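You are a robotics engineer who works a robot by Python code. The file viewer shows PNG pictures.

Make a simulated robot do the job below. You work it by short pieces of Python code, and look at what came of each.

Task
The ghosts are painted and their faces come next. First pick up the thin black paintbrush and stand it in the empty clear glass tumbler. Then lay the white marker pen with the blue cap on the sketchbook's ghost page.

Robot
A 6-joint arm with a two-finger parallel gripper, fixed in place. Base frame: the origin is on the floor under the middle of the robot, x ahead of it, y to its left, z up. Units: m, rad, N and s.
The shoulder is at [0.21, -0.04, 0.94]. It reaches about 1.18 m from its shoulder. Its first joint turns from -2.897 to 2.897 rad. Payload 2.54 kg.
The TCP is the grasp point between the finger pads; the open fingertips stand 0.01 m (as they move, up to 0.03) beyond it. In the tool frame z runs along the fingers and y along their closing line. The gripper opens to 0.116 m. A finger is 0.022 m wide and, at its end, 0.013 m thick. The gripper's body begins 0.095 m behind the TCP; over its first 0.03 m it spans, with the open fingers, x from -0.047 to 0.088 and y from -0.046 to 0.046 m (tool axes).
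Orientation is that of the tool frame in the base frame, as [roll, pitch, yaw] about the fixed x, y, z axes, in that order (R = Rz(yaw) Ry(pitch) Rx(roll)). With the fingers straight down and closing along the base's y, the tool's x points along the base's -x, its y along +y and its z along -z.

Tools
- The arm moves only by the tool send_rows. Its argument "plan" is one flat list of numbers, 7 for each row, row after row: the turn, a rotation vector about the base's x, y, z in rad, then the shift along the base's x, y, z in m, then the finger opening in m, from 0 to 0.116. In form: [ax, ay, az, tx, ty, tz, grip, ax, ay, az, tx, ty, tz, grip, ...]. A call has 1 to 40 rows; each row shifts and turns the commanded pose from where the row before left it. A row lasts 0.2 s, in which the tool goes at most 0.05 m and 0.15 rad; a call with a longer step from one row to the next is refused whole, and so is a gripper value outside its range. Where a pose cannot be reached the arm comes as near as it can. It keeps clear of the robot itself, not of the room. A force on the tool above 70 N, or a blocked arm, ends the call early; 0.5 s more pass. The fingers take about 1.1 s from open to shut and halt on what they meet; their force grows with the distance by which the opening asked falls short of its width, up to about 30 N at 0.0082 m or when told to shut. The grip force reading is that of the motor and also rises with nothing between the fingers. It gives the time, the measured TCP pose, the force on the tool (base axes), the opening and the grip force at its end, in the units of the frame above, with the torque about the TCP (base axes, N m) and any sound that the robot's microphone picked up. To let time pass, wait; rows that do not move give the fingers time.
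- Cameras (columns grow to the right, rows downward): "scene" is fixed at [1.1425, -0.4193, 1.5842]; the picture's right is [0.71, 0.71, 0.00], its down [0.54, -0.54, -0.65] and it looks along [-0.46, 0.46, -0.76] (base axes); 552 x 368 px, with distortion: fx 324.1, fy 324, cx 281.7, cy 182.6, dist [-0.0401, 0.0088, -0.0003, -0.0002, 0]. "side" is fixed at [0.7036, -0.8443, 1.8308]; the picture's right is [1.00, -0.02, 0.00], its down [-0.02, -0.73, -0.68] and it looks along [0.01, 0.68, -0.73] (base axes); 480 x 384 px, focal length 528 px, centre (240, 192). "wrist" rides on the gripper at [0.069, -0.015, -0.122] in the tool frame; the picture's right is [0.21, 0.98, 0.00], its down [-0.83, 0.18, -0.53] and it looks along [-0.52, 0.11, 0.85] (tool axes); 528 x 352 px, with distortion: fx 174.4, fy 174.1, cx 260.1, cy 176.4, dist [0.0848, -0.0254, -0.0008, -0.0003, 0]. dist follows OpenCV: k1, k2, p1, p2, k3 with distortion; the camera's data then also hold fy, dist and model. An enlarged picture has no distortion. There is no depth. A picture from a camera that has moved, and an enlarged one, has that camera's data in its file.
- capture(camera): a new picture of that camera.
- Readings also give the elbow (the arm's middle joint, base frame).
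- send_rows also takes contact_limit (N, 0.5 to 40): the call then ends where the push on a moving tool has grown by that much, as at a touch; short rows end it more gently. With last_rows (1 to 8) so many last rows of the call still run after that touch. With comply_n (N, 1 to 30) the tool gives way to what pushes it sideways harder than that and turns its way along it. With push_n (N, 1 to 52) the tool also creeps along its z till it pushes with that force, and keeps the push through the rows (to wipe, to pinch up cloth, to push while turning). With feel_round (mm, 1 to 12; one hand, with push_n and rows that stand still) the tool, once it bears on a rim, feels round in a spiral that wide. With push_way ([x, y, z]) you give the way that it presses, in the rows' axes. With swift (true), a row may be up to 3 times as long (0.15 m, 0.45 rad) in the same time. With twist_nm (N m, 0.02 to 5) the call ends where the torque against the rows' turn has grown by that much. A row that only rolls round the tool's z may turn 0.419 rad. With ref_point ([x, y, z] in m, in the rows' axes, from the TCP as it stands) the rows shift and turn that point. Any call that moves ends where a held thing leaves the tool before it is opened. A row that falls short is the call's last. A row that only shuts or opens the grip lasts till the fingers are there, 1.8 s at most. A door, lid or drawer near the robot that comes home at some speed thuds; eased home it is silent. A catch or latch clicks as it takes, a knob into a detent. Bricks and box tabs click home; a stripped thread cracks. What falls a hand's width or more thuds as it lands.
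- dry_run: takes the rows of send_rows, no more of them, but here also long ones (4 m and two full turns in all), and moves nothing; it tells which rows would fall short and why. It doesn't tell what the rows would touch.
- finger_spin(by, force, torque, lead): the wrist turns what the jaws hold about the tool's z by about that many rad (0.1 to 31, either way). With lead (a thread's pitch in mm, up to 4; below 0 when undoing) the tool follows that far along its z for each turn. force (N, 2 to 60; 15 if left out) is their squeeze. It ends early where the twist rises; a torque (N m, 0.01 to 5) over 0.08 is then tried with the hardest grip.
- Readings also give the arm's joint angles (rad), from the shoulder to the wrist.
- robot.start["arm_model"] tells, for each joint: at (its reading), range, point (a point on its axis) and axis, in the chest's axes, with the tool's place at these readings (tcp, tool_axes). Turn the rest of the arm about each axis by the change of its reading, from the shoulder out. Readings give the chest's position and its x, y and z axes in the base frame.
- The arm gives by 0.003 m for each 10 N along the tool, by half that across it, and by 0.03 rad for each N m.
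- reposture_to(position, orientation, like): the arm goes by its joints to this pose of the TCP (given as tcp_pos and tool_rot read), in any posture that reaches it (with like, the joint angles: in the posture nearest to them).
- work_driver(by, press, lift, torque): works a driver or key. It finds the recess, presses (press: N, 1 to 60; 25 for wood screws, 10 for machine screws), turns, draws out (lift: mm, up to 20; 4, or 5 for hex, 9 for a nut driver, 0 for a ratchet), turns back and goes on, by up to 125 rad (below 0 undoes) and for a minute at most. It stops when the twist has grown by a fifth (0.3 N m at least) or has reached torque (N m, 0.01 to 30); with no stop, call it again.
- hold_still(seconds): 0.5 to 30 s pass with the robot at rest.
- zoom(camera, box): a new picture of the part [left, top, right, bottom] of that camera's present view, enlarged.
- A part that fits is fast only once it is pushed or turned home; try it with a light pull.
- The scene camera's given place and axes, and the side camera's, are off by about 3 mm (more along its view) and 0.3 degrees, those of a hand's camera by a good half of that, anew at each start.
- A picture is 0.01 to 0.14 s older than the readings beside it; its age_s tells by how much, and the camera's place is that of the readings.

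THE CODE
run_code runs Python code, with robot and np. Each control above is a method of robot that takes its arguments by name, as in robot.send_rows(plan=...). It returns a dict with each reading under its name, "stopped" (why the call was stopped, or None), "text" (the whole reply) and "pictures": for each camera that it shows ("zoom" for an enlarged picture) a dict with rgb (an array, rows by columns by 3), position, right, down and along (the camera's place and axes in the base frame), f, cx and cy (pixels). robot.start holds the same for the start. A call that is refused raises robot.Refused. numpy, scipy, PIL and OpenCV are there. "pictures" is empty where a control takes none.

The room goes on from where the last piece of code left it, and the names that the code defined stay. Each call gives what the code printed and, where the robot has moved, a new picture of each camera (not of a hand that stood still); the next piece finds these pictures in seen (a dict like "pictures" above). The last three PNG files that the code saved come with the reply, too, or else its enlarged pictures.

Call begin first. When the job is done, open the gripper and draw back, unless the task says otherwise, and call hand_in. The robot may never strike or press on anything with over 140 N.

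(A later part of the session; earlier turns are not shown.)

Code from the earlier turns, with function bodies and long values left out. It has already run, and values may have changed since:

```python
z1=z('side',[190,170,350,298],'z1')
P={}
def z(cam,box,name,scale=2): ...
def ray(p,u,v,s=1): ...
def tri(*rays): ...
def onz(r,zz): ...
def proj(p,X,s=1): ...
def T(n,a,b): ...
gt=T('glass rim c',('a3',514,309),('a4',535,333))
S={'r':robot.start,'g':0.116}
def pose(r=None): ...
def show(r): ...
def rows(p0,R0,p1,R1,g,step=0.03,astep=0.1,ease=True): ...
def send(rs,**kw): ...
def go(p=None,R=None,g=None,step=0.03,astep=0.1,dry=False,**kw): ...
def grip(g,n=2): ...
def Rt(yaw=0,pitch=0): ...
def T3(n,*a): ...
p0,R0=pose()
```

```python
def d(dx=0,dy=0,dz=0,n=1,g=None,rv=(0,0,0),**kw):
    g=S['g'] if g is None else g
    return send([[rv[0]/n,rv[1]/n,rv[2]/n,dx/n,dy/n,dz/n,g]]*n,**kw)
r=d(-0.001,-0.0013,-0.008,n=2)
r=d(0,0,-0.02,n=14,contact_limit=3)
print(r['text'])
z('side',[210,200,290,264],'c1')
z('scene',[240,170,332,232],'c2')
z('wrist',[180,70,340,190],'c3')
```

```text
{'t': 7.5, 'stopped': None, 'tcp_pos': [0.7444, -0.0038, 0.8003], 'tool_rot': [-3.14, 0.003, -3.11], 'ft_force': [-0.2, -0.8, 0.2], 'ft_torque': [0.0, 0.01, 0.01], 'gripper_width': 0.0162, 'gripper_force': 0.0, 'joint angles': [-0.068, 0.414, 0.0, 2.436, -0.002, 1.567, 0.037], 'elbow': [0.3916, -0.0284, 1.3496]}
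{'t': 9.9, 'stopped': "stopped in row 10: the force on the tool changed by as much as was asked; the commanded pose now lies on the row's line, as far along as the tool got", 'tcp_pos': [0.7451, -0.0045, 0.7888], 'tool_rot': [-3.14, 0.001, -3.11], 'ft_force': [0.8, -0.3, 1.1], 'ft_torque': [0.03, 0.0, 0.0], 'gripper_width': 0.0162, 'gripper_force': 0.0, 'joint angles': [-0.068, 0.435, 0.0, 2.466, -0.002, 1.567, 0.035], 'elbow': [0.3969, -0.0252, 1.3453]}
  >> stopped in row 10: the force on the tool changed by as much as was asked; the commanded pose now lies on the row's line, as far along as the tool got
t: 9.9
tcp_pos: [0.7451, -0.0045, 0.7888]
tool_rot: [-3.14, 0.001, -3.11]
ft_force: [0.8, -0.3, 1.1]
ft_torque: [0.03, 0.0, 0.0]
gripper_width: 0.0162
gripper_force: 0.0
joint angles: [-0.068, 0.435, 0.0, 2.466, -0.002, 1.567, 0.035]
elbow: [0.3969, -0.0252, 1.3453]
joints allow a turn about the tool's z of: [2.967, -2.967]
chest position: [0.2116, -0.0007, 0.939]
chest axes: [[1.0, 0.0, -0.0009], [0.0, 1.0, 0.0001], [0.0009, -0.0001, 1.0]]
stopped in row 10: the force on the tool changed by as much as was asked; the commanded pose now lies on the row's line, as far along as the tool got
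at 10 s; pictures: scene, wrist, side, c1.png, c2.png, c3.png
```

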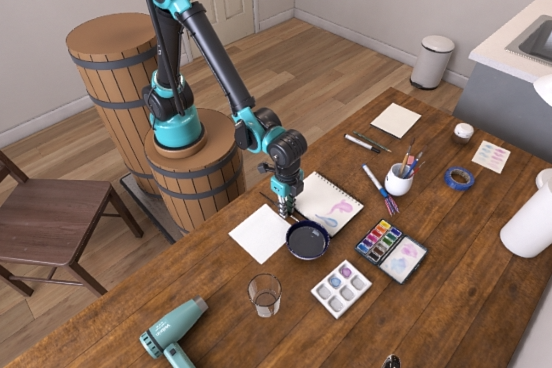

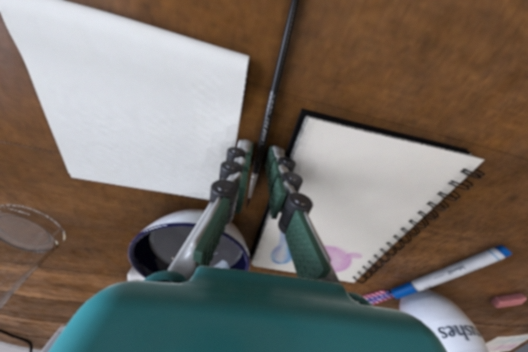

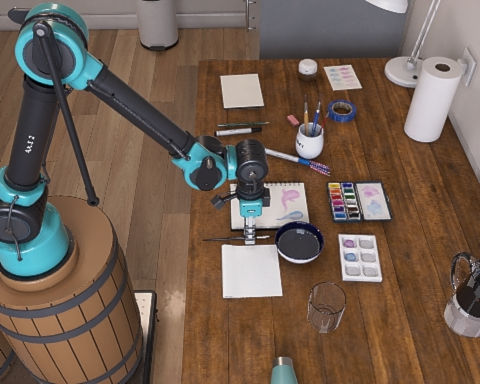

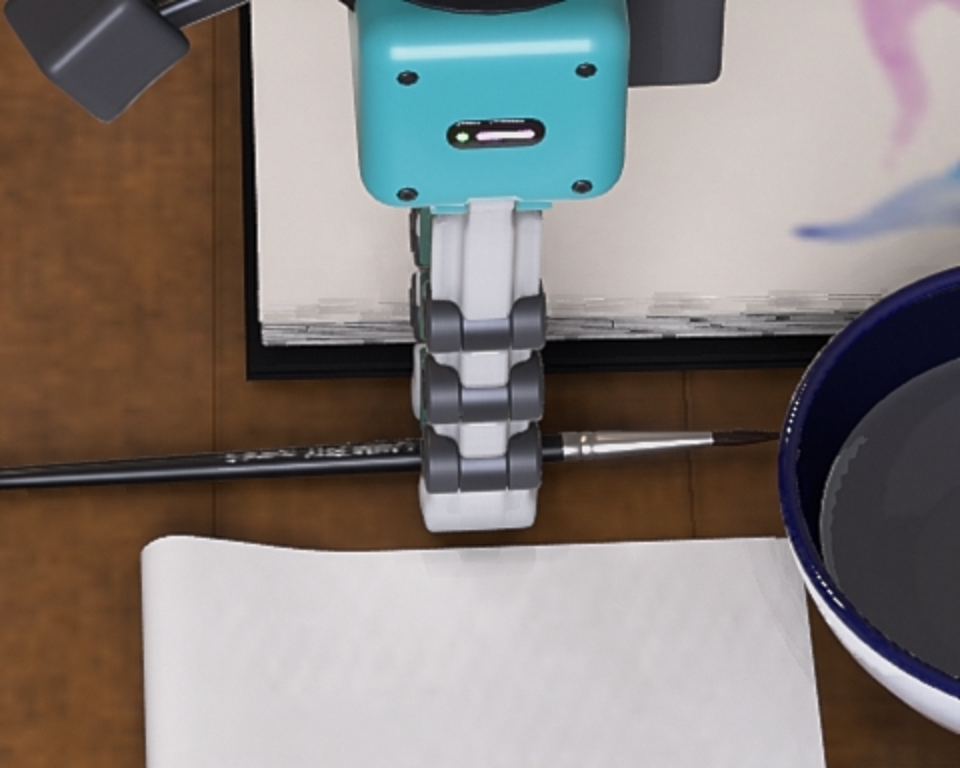

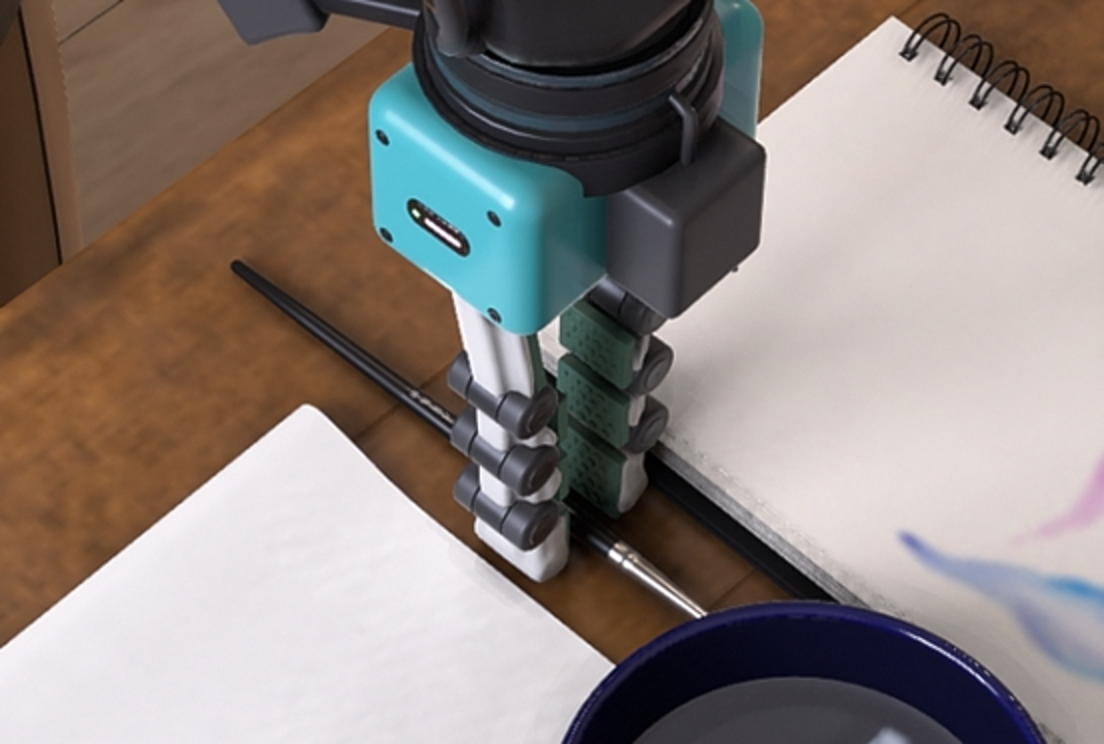

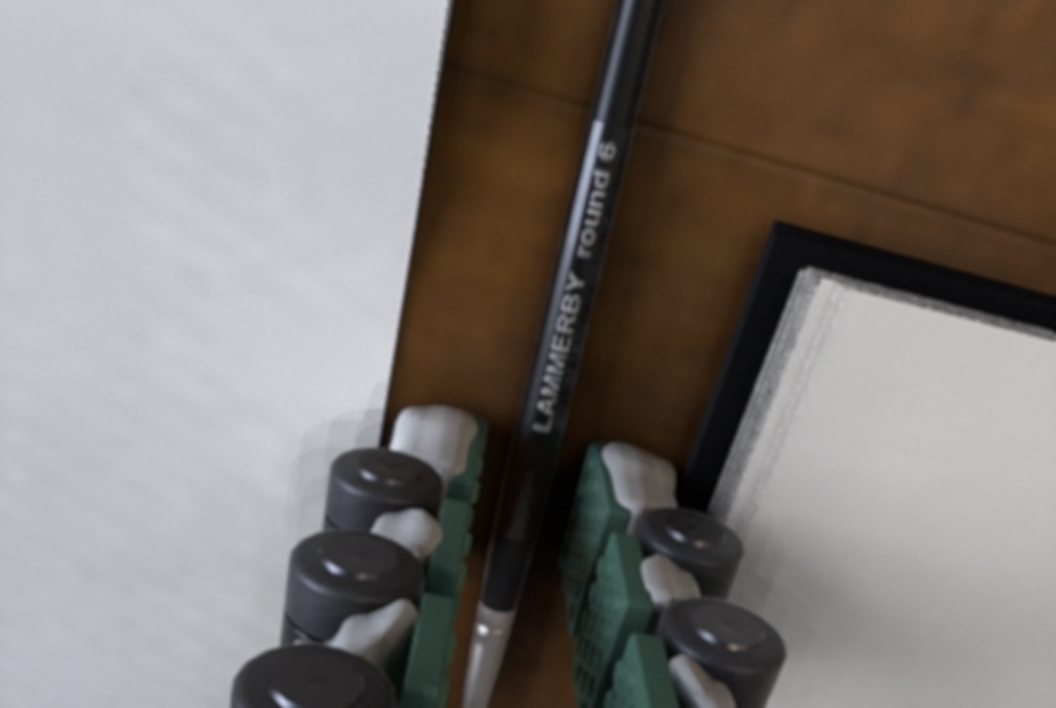

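```python
r=d(0,0,-0.003,n=6,contact_limit=4)
r=robot.hold_still(seconds=0.6); S['r']=r; show(r)
z('scene',[262,190,322,230],'c2')
```

```text
{'t': 11.2, 'stopped': "stopped in row 4: the force on the tool changed by as much as was asked; the commanded pose now lies on the row's line, as far along as the tool got", 'tcp_pos': [0.745, -0.0045, 0.7889], 'tool_rot': [-3.14, 0.001, -3.11], 'ft_force': [1.4, 0.4, 2.1], 'ft_torque': [0.06, -0.01, -0.01], 'gripper_width': 0.0162, 'gripper_force': 0.0, 'joint angles': [-0.066, 0.435, 0.0, 2.466, -0.002, 1.567, 0.035], 'elbow': [0.3969, -0.0252, 1.3453]}
  >> stopped in row 4: the force on the tool changed by as much as was asked; the commanded pose now lies on the row's line, as far along as the tool got
{'t': 11.8, 'stopped': None, 'tcp_pos': [0.745, -0.0045, 0.7888], 'tool_rot': [-3.14, 0.001, -3.11], 'ft_force': [1.4, -0.5, 0.7], 'ft_torque': [0.01, 0.02, 0.0], 'gripper_width': 0.0162, 'gripper_force': 0.0, 'joint angles': [-0.068, 0.435, 0.0, 2.466, -0.002, 1.567, 0.035], 'elbow': [0.3969, -0.0252, 1.3453]}
at 12 s; pictures: scene, wrist, side, c2.png
```

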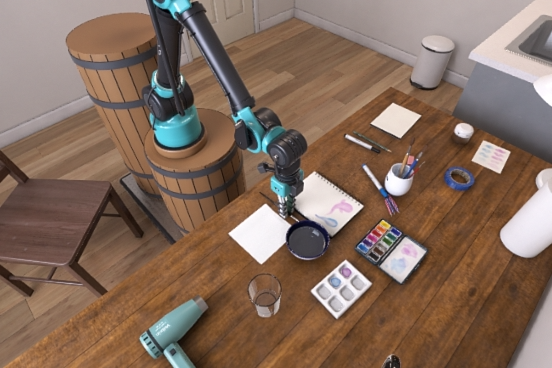

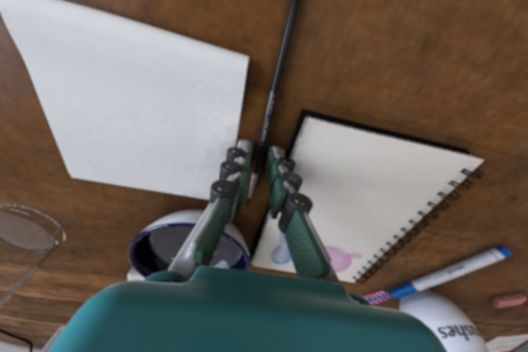

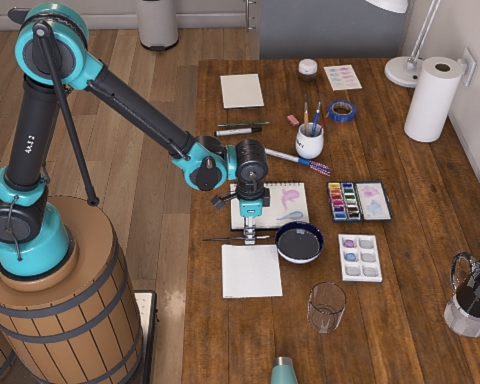

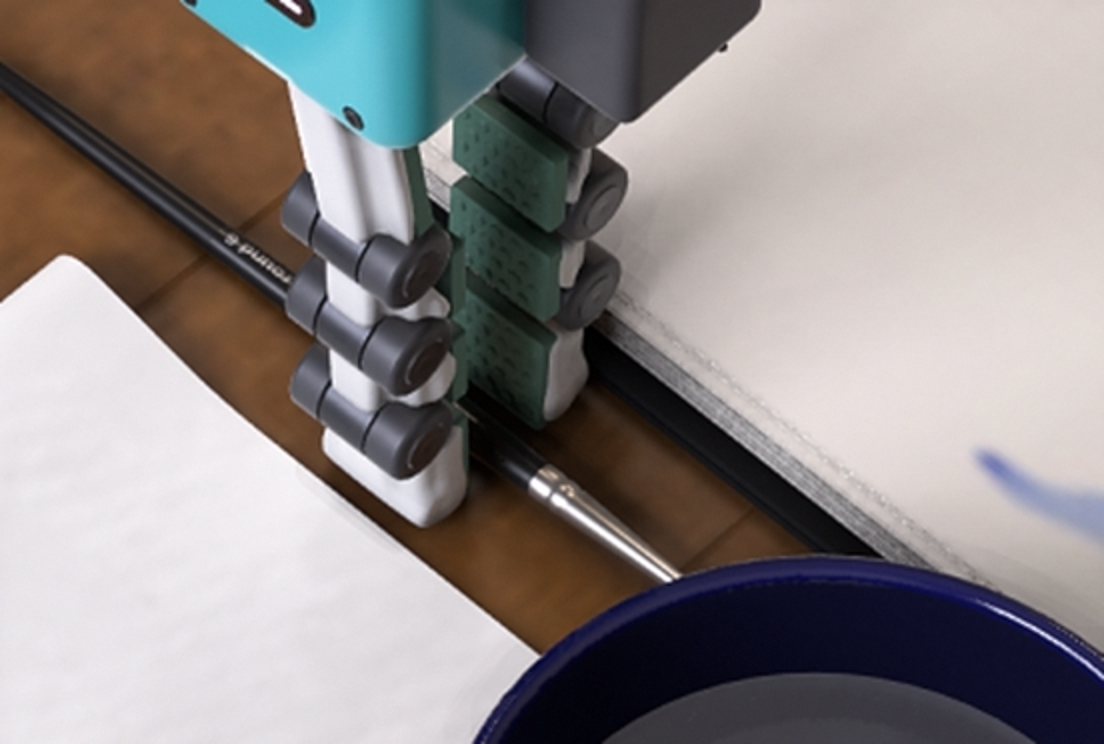

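```python
r=d(0,0,0.0007,n=1)
r=send([[0,0,0,0,0,0,g] for g in (0.012,0.008,0.004,0.001,0.001,0.001)])
z('scene',[262,190,322,230],'c2')
z('wrist',[180,70,340,190],'c3')
```

```text
{'t': 12.2, 'stopped': None, 'tcp_pos': [0.7449, -0.0035, 0.7902], 'tool_rot': [-3.14, 0.001, -3.11], 'ft_force': [0.1, 0.0, -0.5], 'ft_torque': [0.0, -0.02, 0.01], 'gripper_width': 0.0162, 'gripper_force': 0.1, 'joint angles': [-0.068, 0.433, 0.0, 2.464, -0.002, 1.567, 0.037], 'elbow': [0.3969, -0.0252, 1.3453]}
{'t': 19.6, 'stopped': None, 'tcp_pos': [0.746, -0.0051, 0.7889], 'tool_rot': [-3.14, -0.003, -3.111], 'ft_force': [0.6, 0.4, -1.1], 'ft_torque': [-0.02, 0.03, -0.02], 'gripper_width': 0.0071, 'gripper_force': 10.1, 'joint angles': [-0.068, 0.436, 0.0, 2.464, -0.002, 1.571, 0.037], 'elbow': [0.3982, -0.0301, 1.3426]}
at 20 s; pictures: scene, wrist, side, c2.png, c3.png
```

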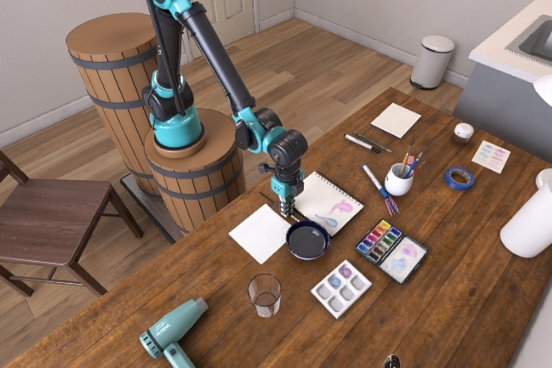

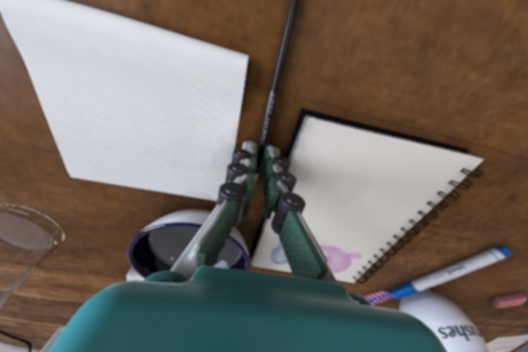

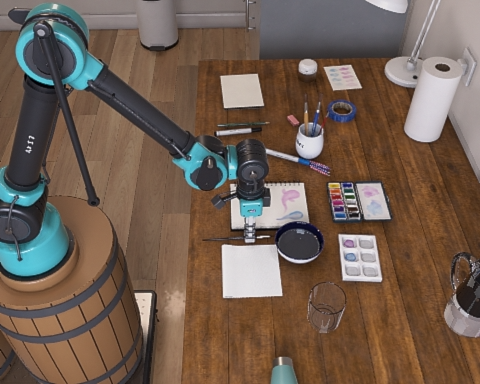

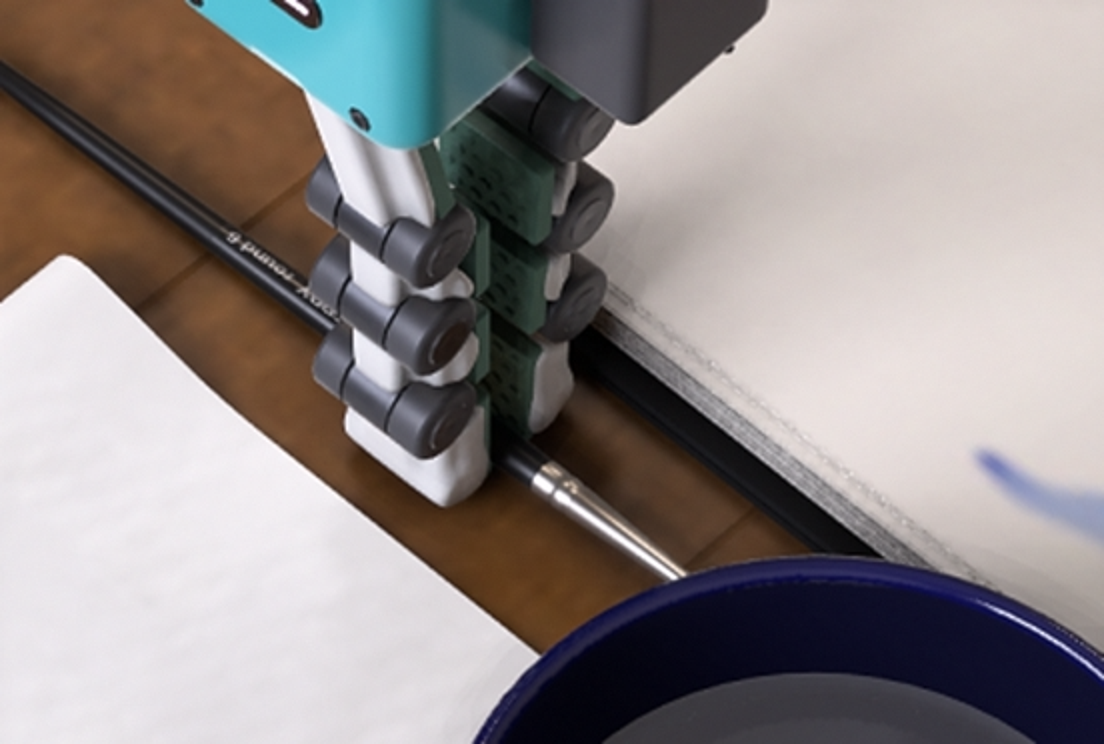

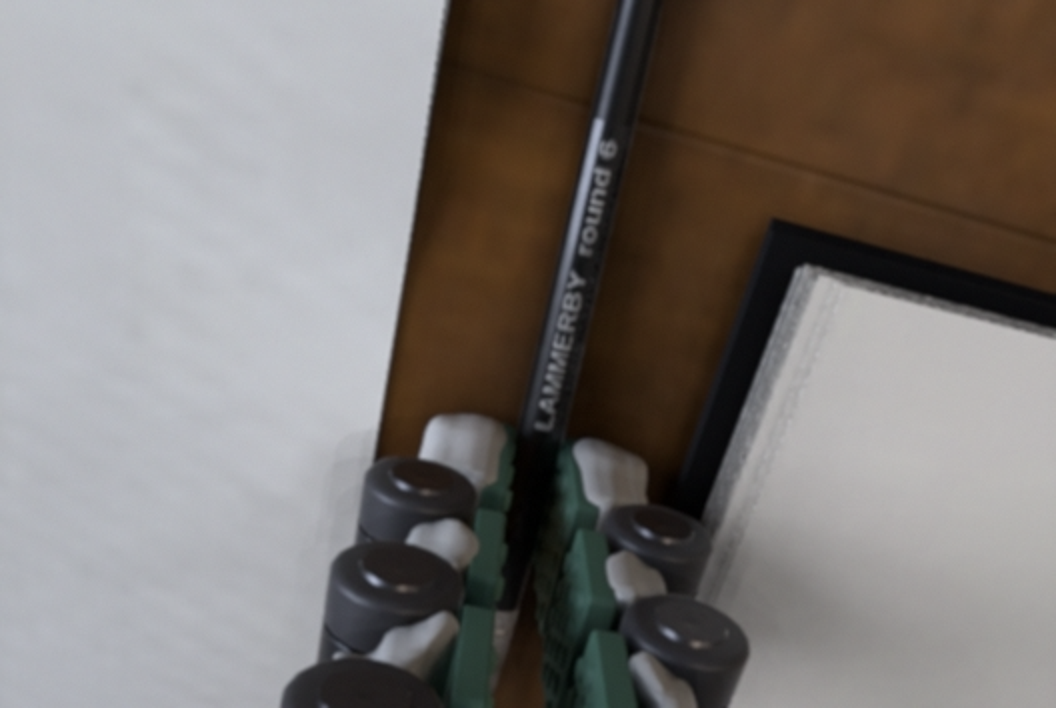

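```python
for u,v in [(256,215),(402,215),(330,155),(328,268)]: print(onz(ray('z1',u,v),0.81))
r=d(0,0,0.006,n=3)
r=d(-0.025,-0.001,0.012,n=4)
r=d(0,0,0.06,n=5)
z('side',[180,170,290,258],'c1')
z('scene',[230,160,332,228],'c2')
z('wrist',[180,70,340,190],'c3')
```

```text
Traceback (most recent call last):
  File "code13", line 2, in <module>
    for u,v in [(256,215),(402,215),(330,155),(328,268)]: print(onz(ray('z1',u,v),0.81))
                                                                    ~~~^^^^^^^^^^
  File "code2", line 10, in ray
    if isinstance(p,str): p=P[p]
                            ~^^^
KeyError: 'z1'
at 20 s; pictures: none, as the robot has not moved
```

```python
for u,v in [(256,215),(402,215),(330,155),(328,268)]: print(onz(ray(z1,u,v),0.81))
r=d(0,0,0.006,n=3)
r=d(-0.025,-0.001,0.012,n=4)
r=d(0,0,0.06,n=5)
z('side',[180,170,290,258],'c1')
z('scene',[230,160,332,228],'c2')
z('wrist',[180,70,340,190],'c3')
```

```text
[ 0.8064 -0.054   0.81  ]
[ 0.9251 -0.0565  0.81  ]
[0.8729 0.0081 0.81  ]
[ 0.8598 -0.108   0.81  ]
{'t': 20.6, 'stopped': None, 'tcp_pos': [0.7453, -0.0046, 0.7949], 'tool_rot': [-3.14, -0.003, -3.111], 'ft_force': [-0.8, -1.2, 1.0], 'ft_torque': [0.0, 0.0, 0.0], 'gripper_width': 0.0071, 'gripper_force': 10.7, 'joint angles': [-0.068, 0.424, 0.0, 2.447, -0.002, 1.571, 0.035], 'elbow': [0.3955, -0.0274, 1.3445]}
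{'t': 21.8, 'stopped': None, 'tcp_pos': [0.7208, -0.0053, 0.8072], 'tool_rot': [-3.14, -0.001, -3.111], 'ft_force': [-0.9, -0.4, 0.4], 'ft_torque': [-0.01, 0.02, 0.0], 'gripper_width': 0.0071, 'gripper_force': 9.9, 'joint angles': [-0.07, 0.361, 0.0, 2.445, -0.002, 1.571, 0.037], 'elbow': [0.3686, -0.0284, 1.3581]}
{'t': 23.1, 'stopped': None, 'tcp_pos': [0.7197, -0.0055, 0.8682], 'tool_rot': [-3.14, -0.003, -3.111], 'ft_force': [-1.0, -0.7, -0.1], 'ft_torque': [0.01, 0.0, -0.01], 'gripper_width': 0.0071, 'gripper_force': 9.9, 'joint angles': [-0.068, 0.251, 0.0, 2.281, -0.002, 1.573, 0.035], 'elbow': [0.3205, -0.0325, 1.3693]}
at 23 s; pictures: scene, wrist, side, c1.png, c2.png, c3.png
```

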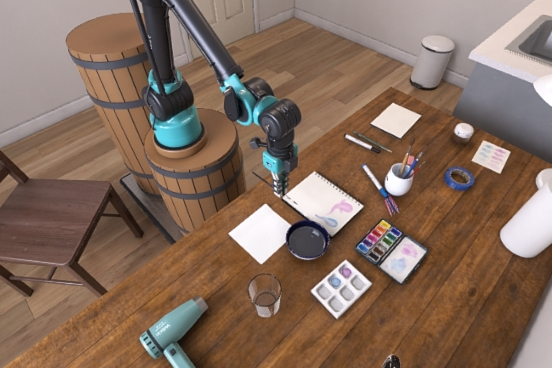

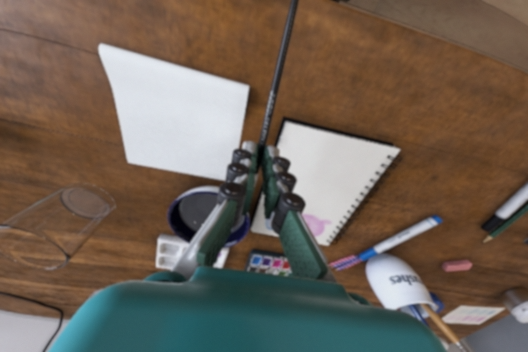

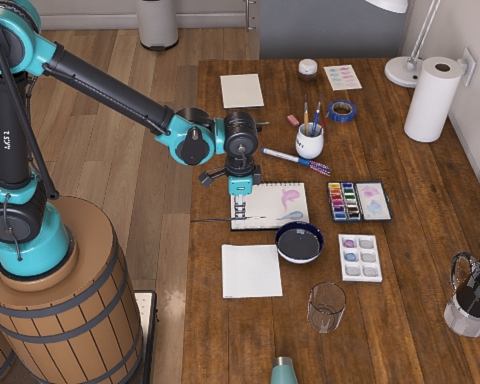

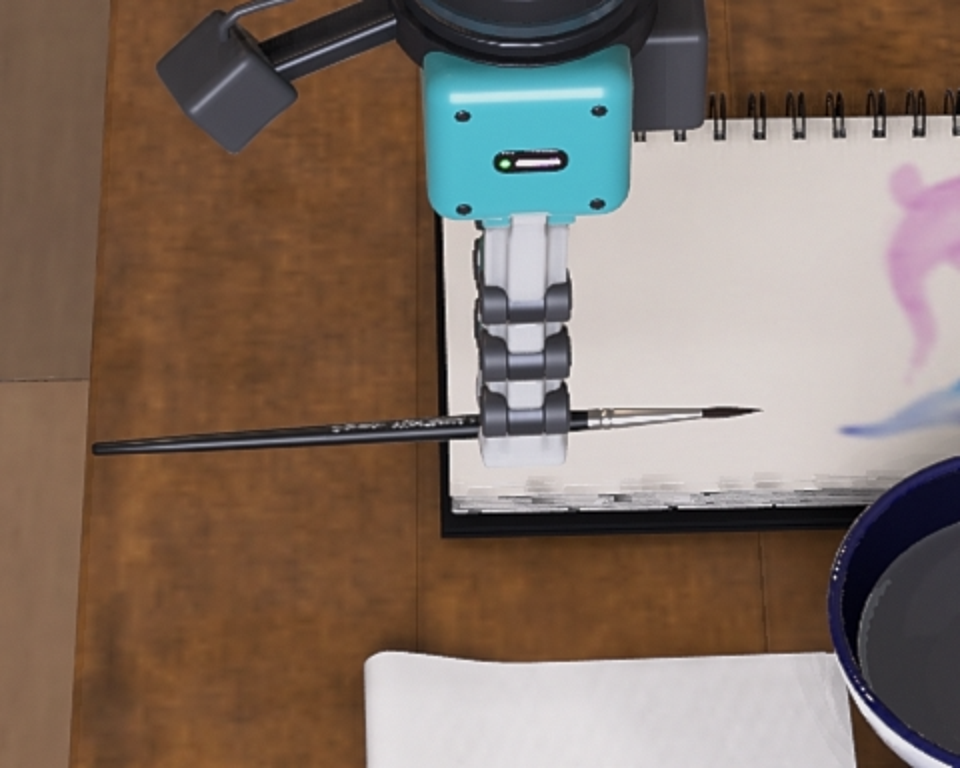

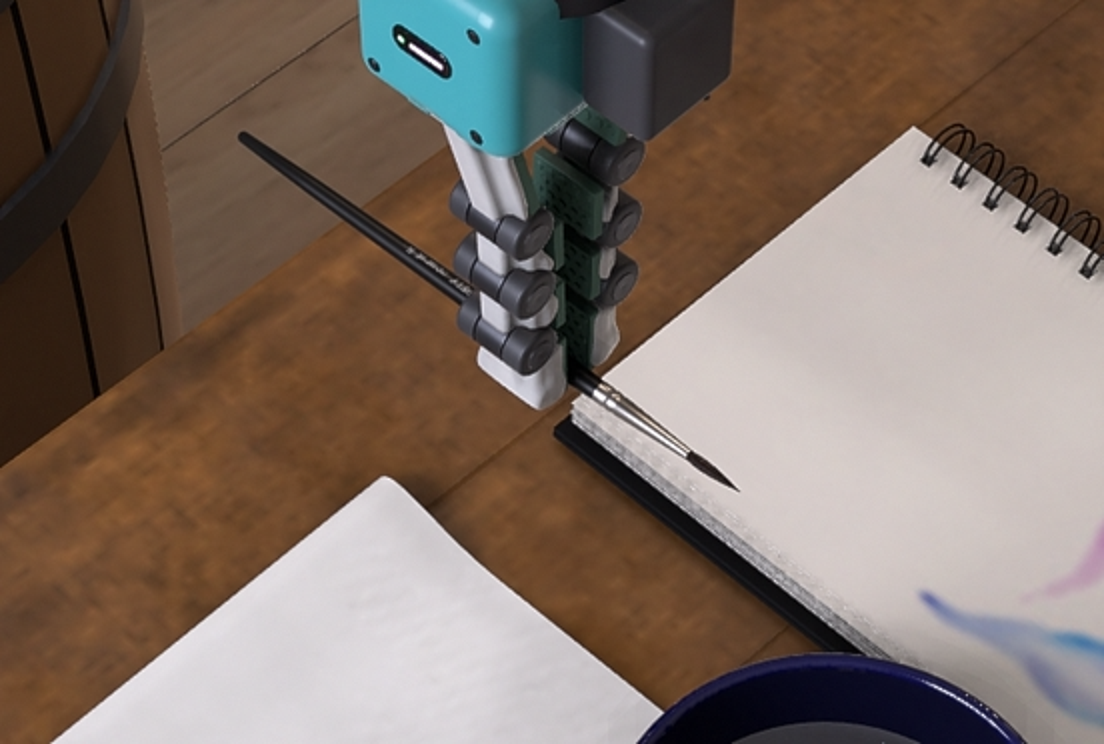

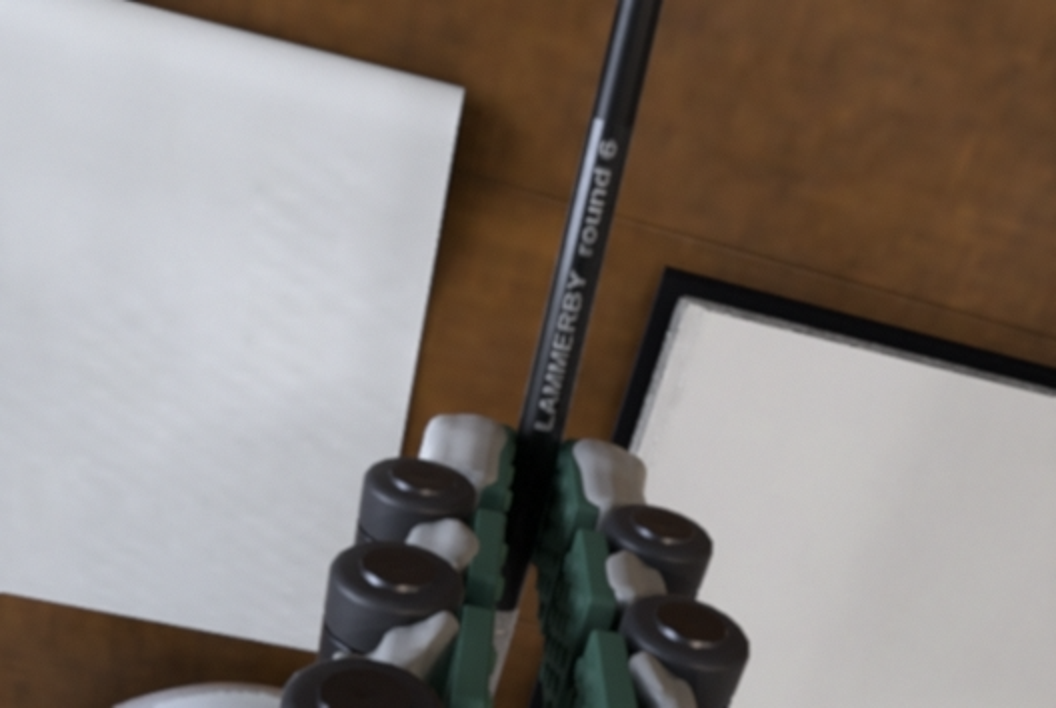

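```python
p0,R0=pose()
e=T3('end',('c1',94,449),('c2',241,137)); t=T3('tip',('c1',761,410),('c2',739,491))
print(R0.inv().apply(e-p0),R0.inv().apply(t-p0))
E=np.array([0.1205,0.0,0.025])
G=np.array([0.904,-0.240])
R1=Rt(-15,68)
p1=np.r_[G,0.90]-R1.apply(E); print(p1)
r=go([0.74,-0.03,1.02],step=0.025)
go(p1,R1,dry=True)
r=go(p1,R1,step=0.02,astep=0.07)
z('side',[250,210,380,340],'d1')
z('scene',[205,225,340,325],'d2')
```

```text
end [ 0.5997 -0.0083  0.8406] [0.0021 0.0021]
tip [0.7875 0.0002 0.8426] [0.0019 0.0019]
[0.12   0.0009 0.0279] [-0.0681  0.0036  0.0254]
[ 0.9252 -0.2457  1.0211]
{'t': 25.3, 'stopped': None, 'tcp_pos': [0.7392, -0.0293, 1.0203], 'tool_rot': [-3.14, -0.003, -3.111], 'ft_force': [0.6, -0.1, -0.6], 'ft_torque': [-0.01, 0.0, 0.01], 'gripper_width': 0.0071, 'gripper_force': 10.3, 'joint angles': [-0.021, 0.117, 0.0, 1.869, -0.002, 1.571, -0.012], 'elbow': [0.2621, -0.0419, 1.3807]}
every row is in reach
{'t': 29.7, 'stopped': None, 'tcp_pos': [0.9259, -0.2467, 1.0186], 'tool_rot': [-3.137, 1.189, 2.888], 'ft_force': [-0.6, 1.0, 0.3], 'ft_torque': [0.01, -0.01, 0.01], 'gripper_width': 0.0071, 'gripper_force': 10.1, 'joint angles': [0.291, 0.267, 0.0, 2.283, 0.08, 0.38, -0.087], 'elbow': [0.3229, -0.0733, 1.3697]}
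at 30 s; pictures: scene, wrist, side, d1.png, d2.png
```

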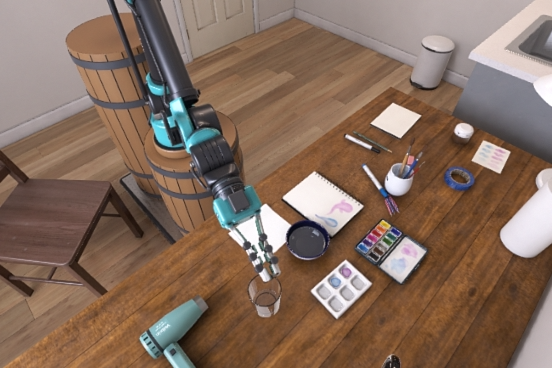

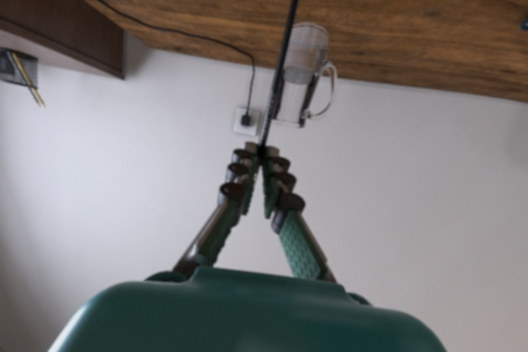

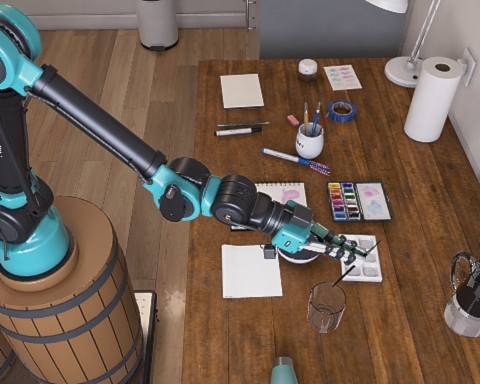

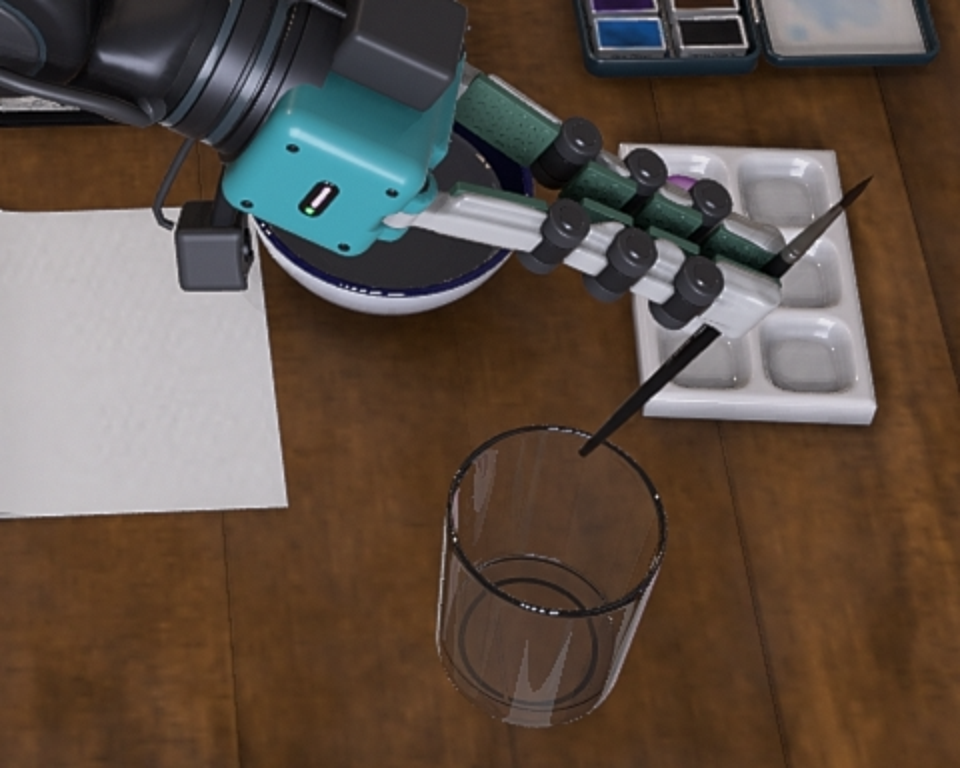

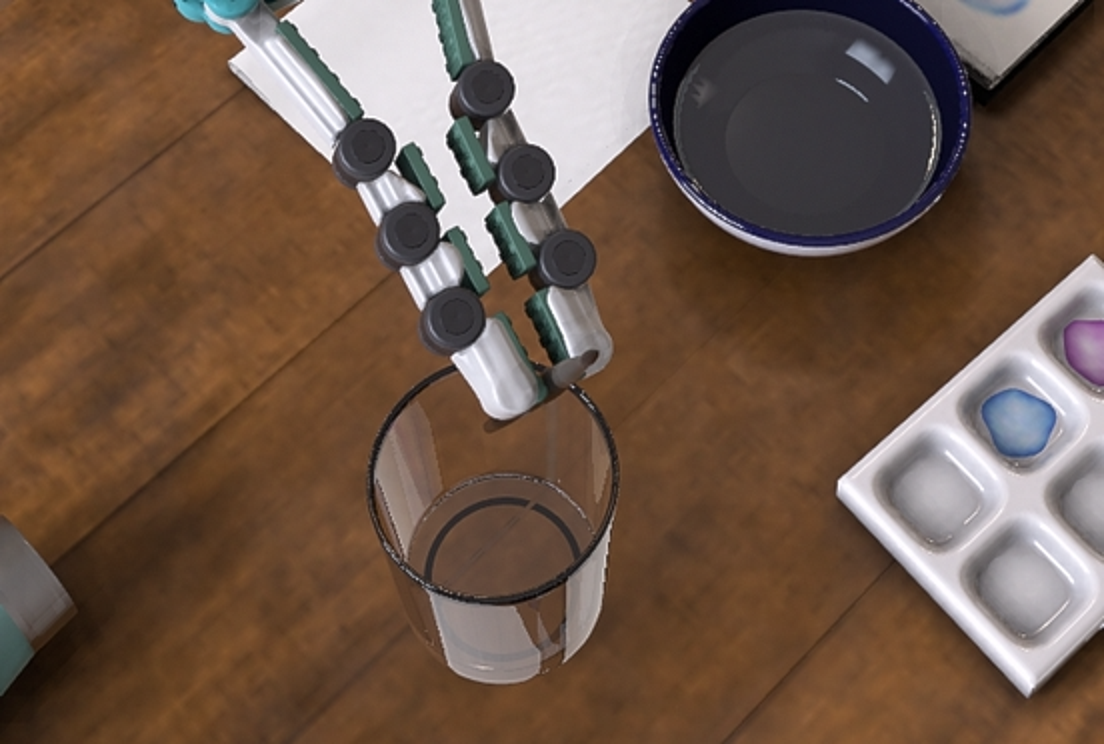

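```python
p0,R0=pose()
e=T3('end',('d1',582,454),('d2',488,427)); t=T3('tip',('d1',872,177),('d2',598,352))
g=T3('rim',('d1',556,520),('d2',493,483))
print('pred',p0+R0.apply(E), 'axis',(t-e)/np.linalg.norm(t-e))
for u,v in [(310,290),(718,330),(490,131),(545,488)]:
    q=onz(ray('a3',u,v,2),0.8512); print(q,np.linalg.norm(q[:2]-gt[:2]))
```

```text
end [ 0.9067 -0.2409  0.8983] [0.0018 0.0018]
tip [ 0.9717 -0.2568  1.0738] [0.0014 0.0014]
rim [ 0.9042 -0.2389  0.8505] [0.0008 0.0008]
pred [ 0.9049 -0.2414  0.8975] axis [ 0.3459 -0.0847  0.9344]
[ 0.8657 -0.2355  0.8512] 0.038796144013494745
[ 0.9441 -0.2461  0.8512] 0.04043386052778129
[ 0.9058 -0.1995  0.8512] 0.039519709456712925
[ 0.9056 -0.28    0.8512] 0.041020148578901613
at 30 s; pictures: none, as the robot has not moved
```

```python
u=np.array([np.cos(np.radians(-14)),np.sin(np.radians(-14)),0])
r=d(-0.0068,0.0028,-0.05,n=6)
r=d(0,0,-0.052,n=10,contact_limit=3)
z('side',[270,250,380,338],'d1')
z('scene',[220,255,322,323],'d2')
```

```text
{'t': 31.1, 'stopped': None, 'tcp_pos': [0.9189, -0.2439, 0.9699], 'tool_rot': [-3.136, 1.191, 2.89], 'ft_force': [0.3, 0.0, 0.5], 'ft_torque': [0.0, 0.0, 0.01], 'gripper_width': 0.0071, 'gripper_force': 10.0, 'joint angles': [0.29, 0.344, 0.0, 2.424, 0.077, 0.379, -0.086], 'elbow': [0.3559, -0.0818, 1.3574]}
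{'t': 33.6, 'stopped': None, 'tcp_pos': [0.9194, -0.2439, 0.9175], 'tool_rot': [-3.136, 1.189, 2.89], 'ft_force': [0.5, -0.2, -0.6], 'ft_torque': [0.04, 0.0, -0.02], 'gripper_width': 0.0071, 'gripper_force': 10.3, 'joint angles': [0.288, 0.452, 0.0, 2.566, 0.072, 0.379, -0.08], 'elbow': [0.3981, -0.0923, 1.339]}
at 34 s; pictures: scene, wrist, side, d1.png, d2.png
```

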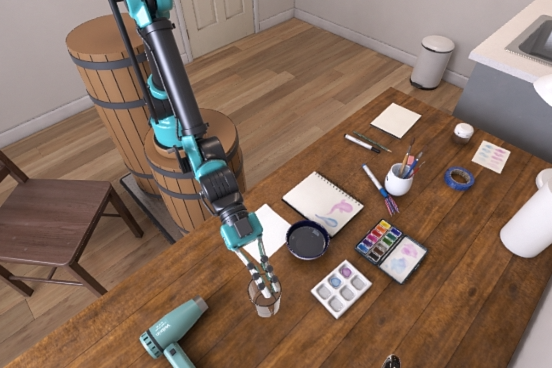

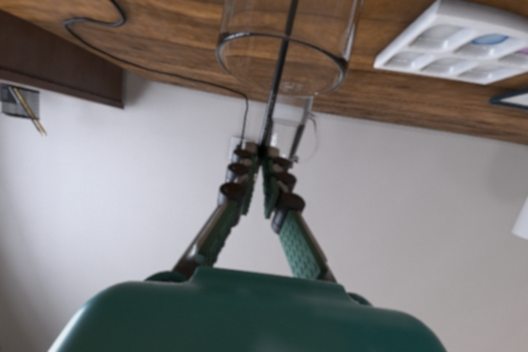

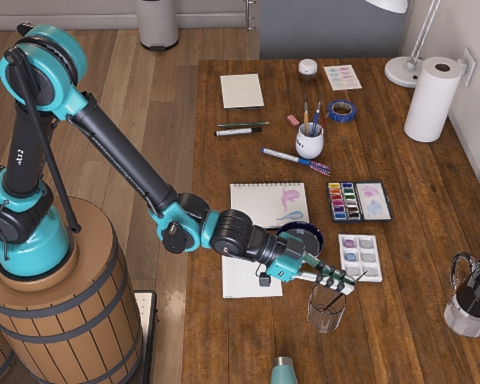

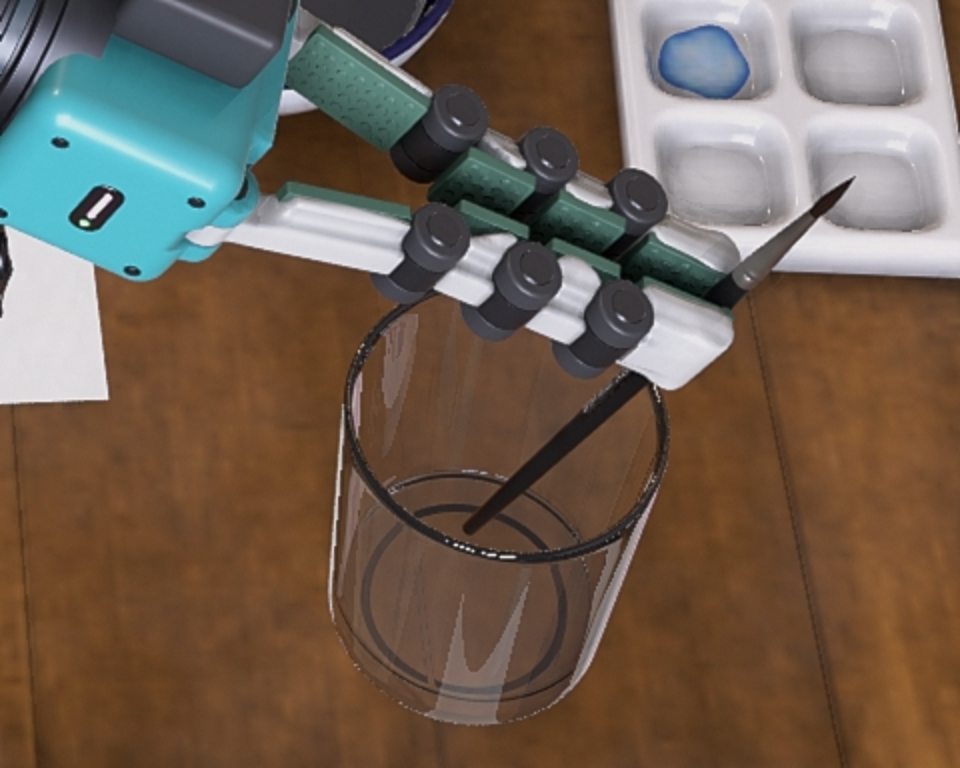

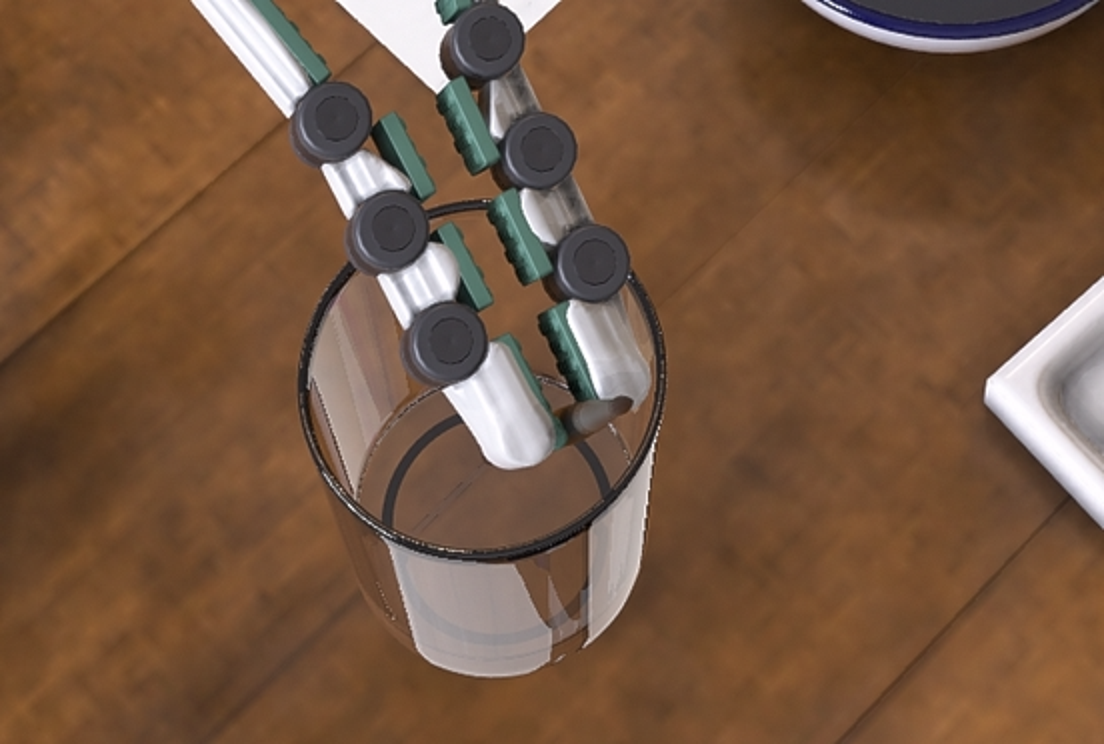

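```python
r=d(0,0,-0.016,n=6,contact_limit=2.5)
r=d(0,0,-0.012,n=12,contact_limit=1.8)
r=robot.hold_still(seconds=0.8); S['r']=r; show(r)
z('side',[270,250,380,338],'d1')
z('scene',[220,255,322,323],'d2')
z('wrist',[150,0,420,180],'d3')
```

```text
{'t': 35.2, 'stopped': None, 'tcp_pos': [0.9201, -0.2427, 0.9001], 'tool_rot': [-3.136, 1.189, 2.89], 'ft_force': [-0.1, -0.6, -0.1], 'ft_torque': [-0.01, 0.01, -0.01], 'gripper_width': 0.0071, 'gripper_force': 10.2, 'joint angles': [0.288, 0.49, 0.0, 2.609, 0.072, 0.38, -0.08], 'elbow': [0.4125, -0.098, 1.333]}
{'t': 37.2, 'stopped': "stopped in row 7: the force on the tool changed by as much as was asked; the commanded pose now lies on the row's line, as far along as the tool got", 'tcp_pos': [0.9206, -0.2429, 0.8955], 'tool_rot': [-3.136, 1.189, 2.89], 'ft_force': [-0.1, 0.8, 0.2], 'ft_torque': [-0.01, 0.0, 0.02], 'gripper_width': 0.0071, 'gripper_force': 10.3, 'joint angles': [0.288, 0.501, 0.0, 2.621, 0.073, 0.38, -0.082], 'elbow': [0.4148, -0.1013, 1.3313]}
  >> stopped in row 7: the force on the tool changed by as much as was asked; the commanded pose now lies on the row's line, as far along as the tool got
{'t': 38.0, 'stopped': None, 'tcp_pos': [0.9205, -0.2429, 0.8956], 'tool_rot': [-3.136, 1.189, 2.89], 'ft_force': [-0.7, -0.9, -0.1], 'ft_torque': [0.02, -0.01, -0.01], 'gripper_width': 0.0071, 'gripper_force': 10.2, 'joint angles': [0.288, 0.501, 0.0, 2.621, 0.073, 0.38, -0.082], 'elbow': [0.4148, -0.1013, 1.3313]}
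at 38 s; pictures: scene, wrist, side, d1.png, d2.png, d3.png
```

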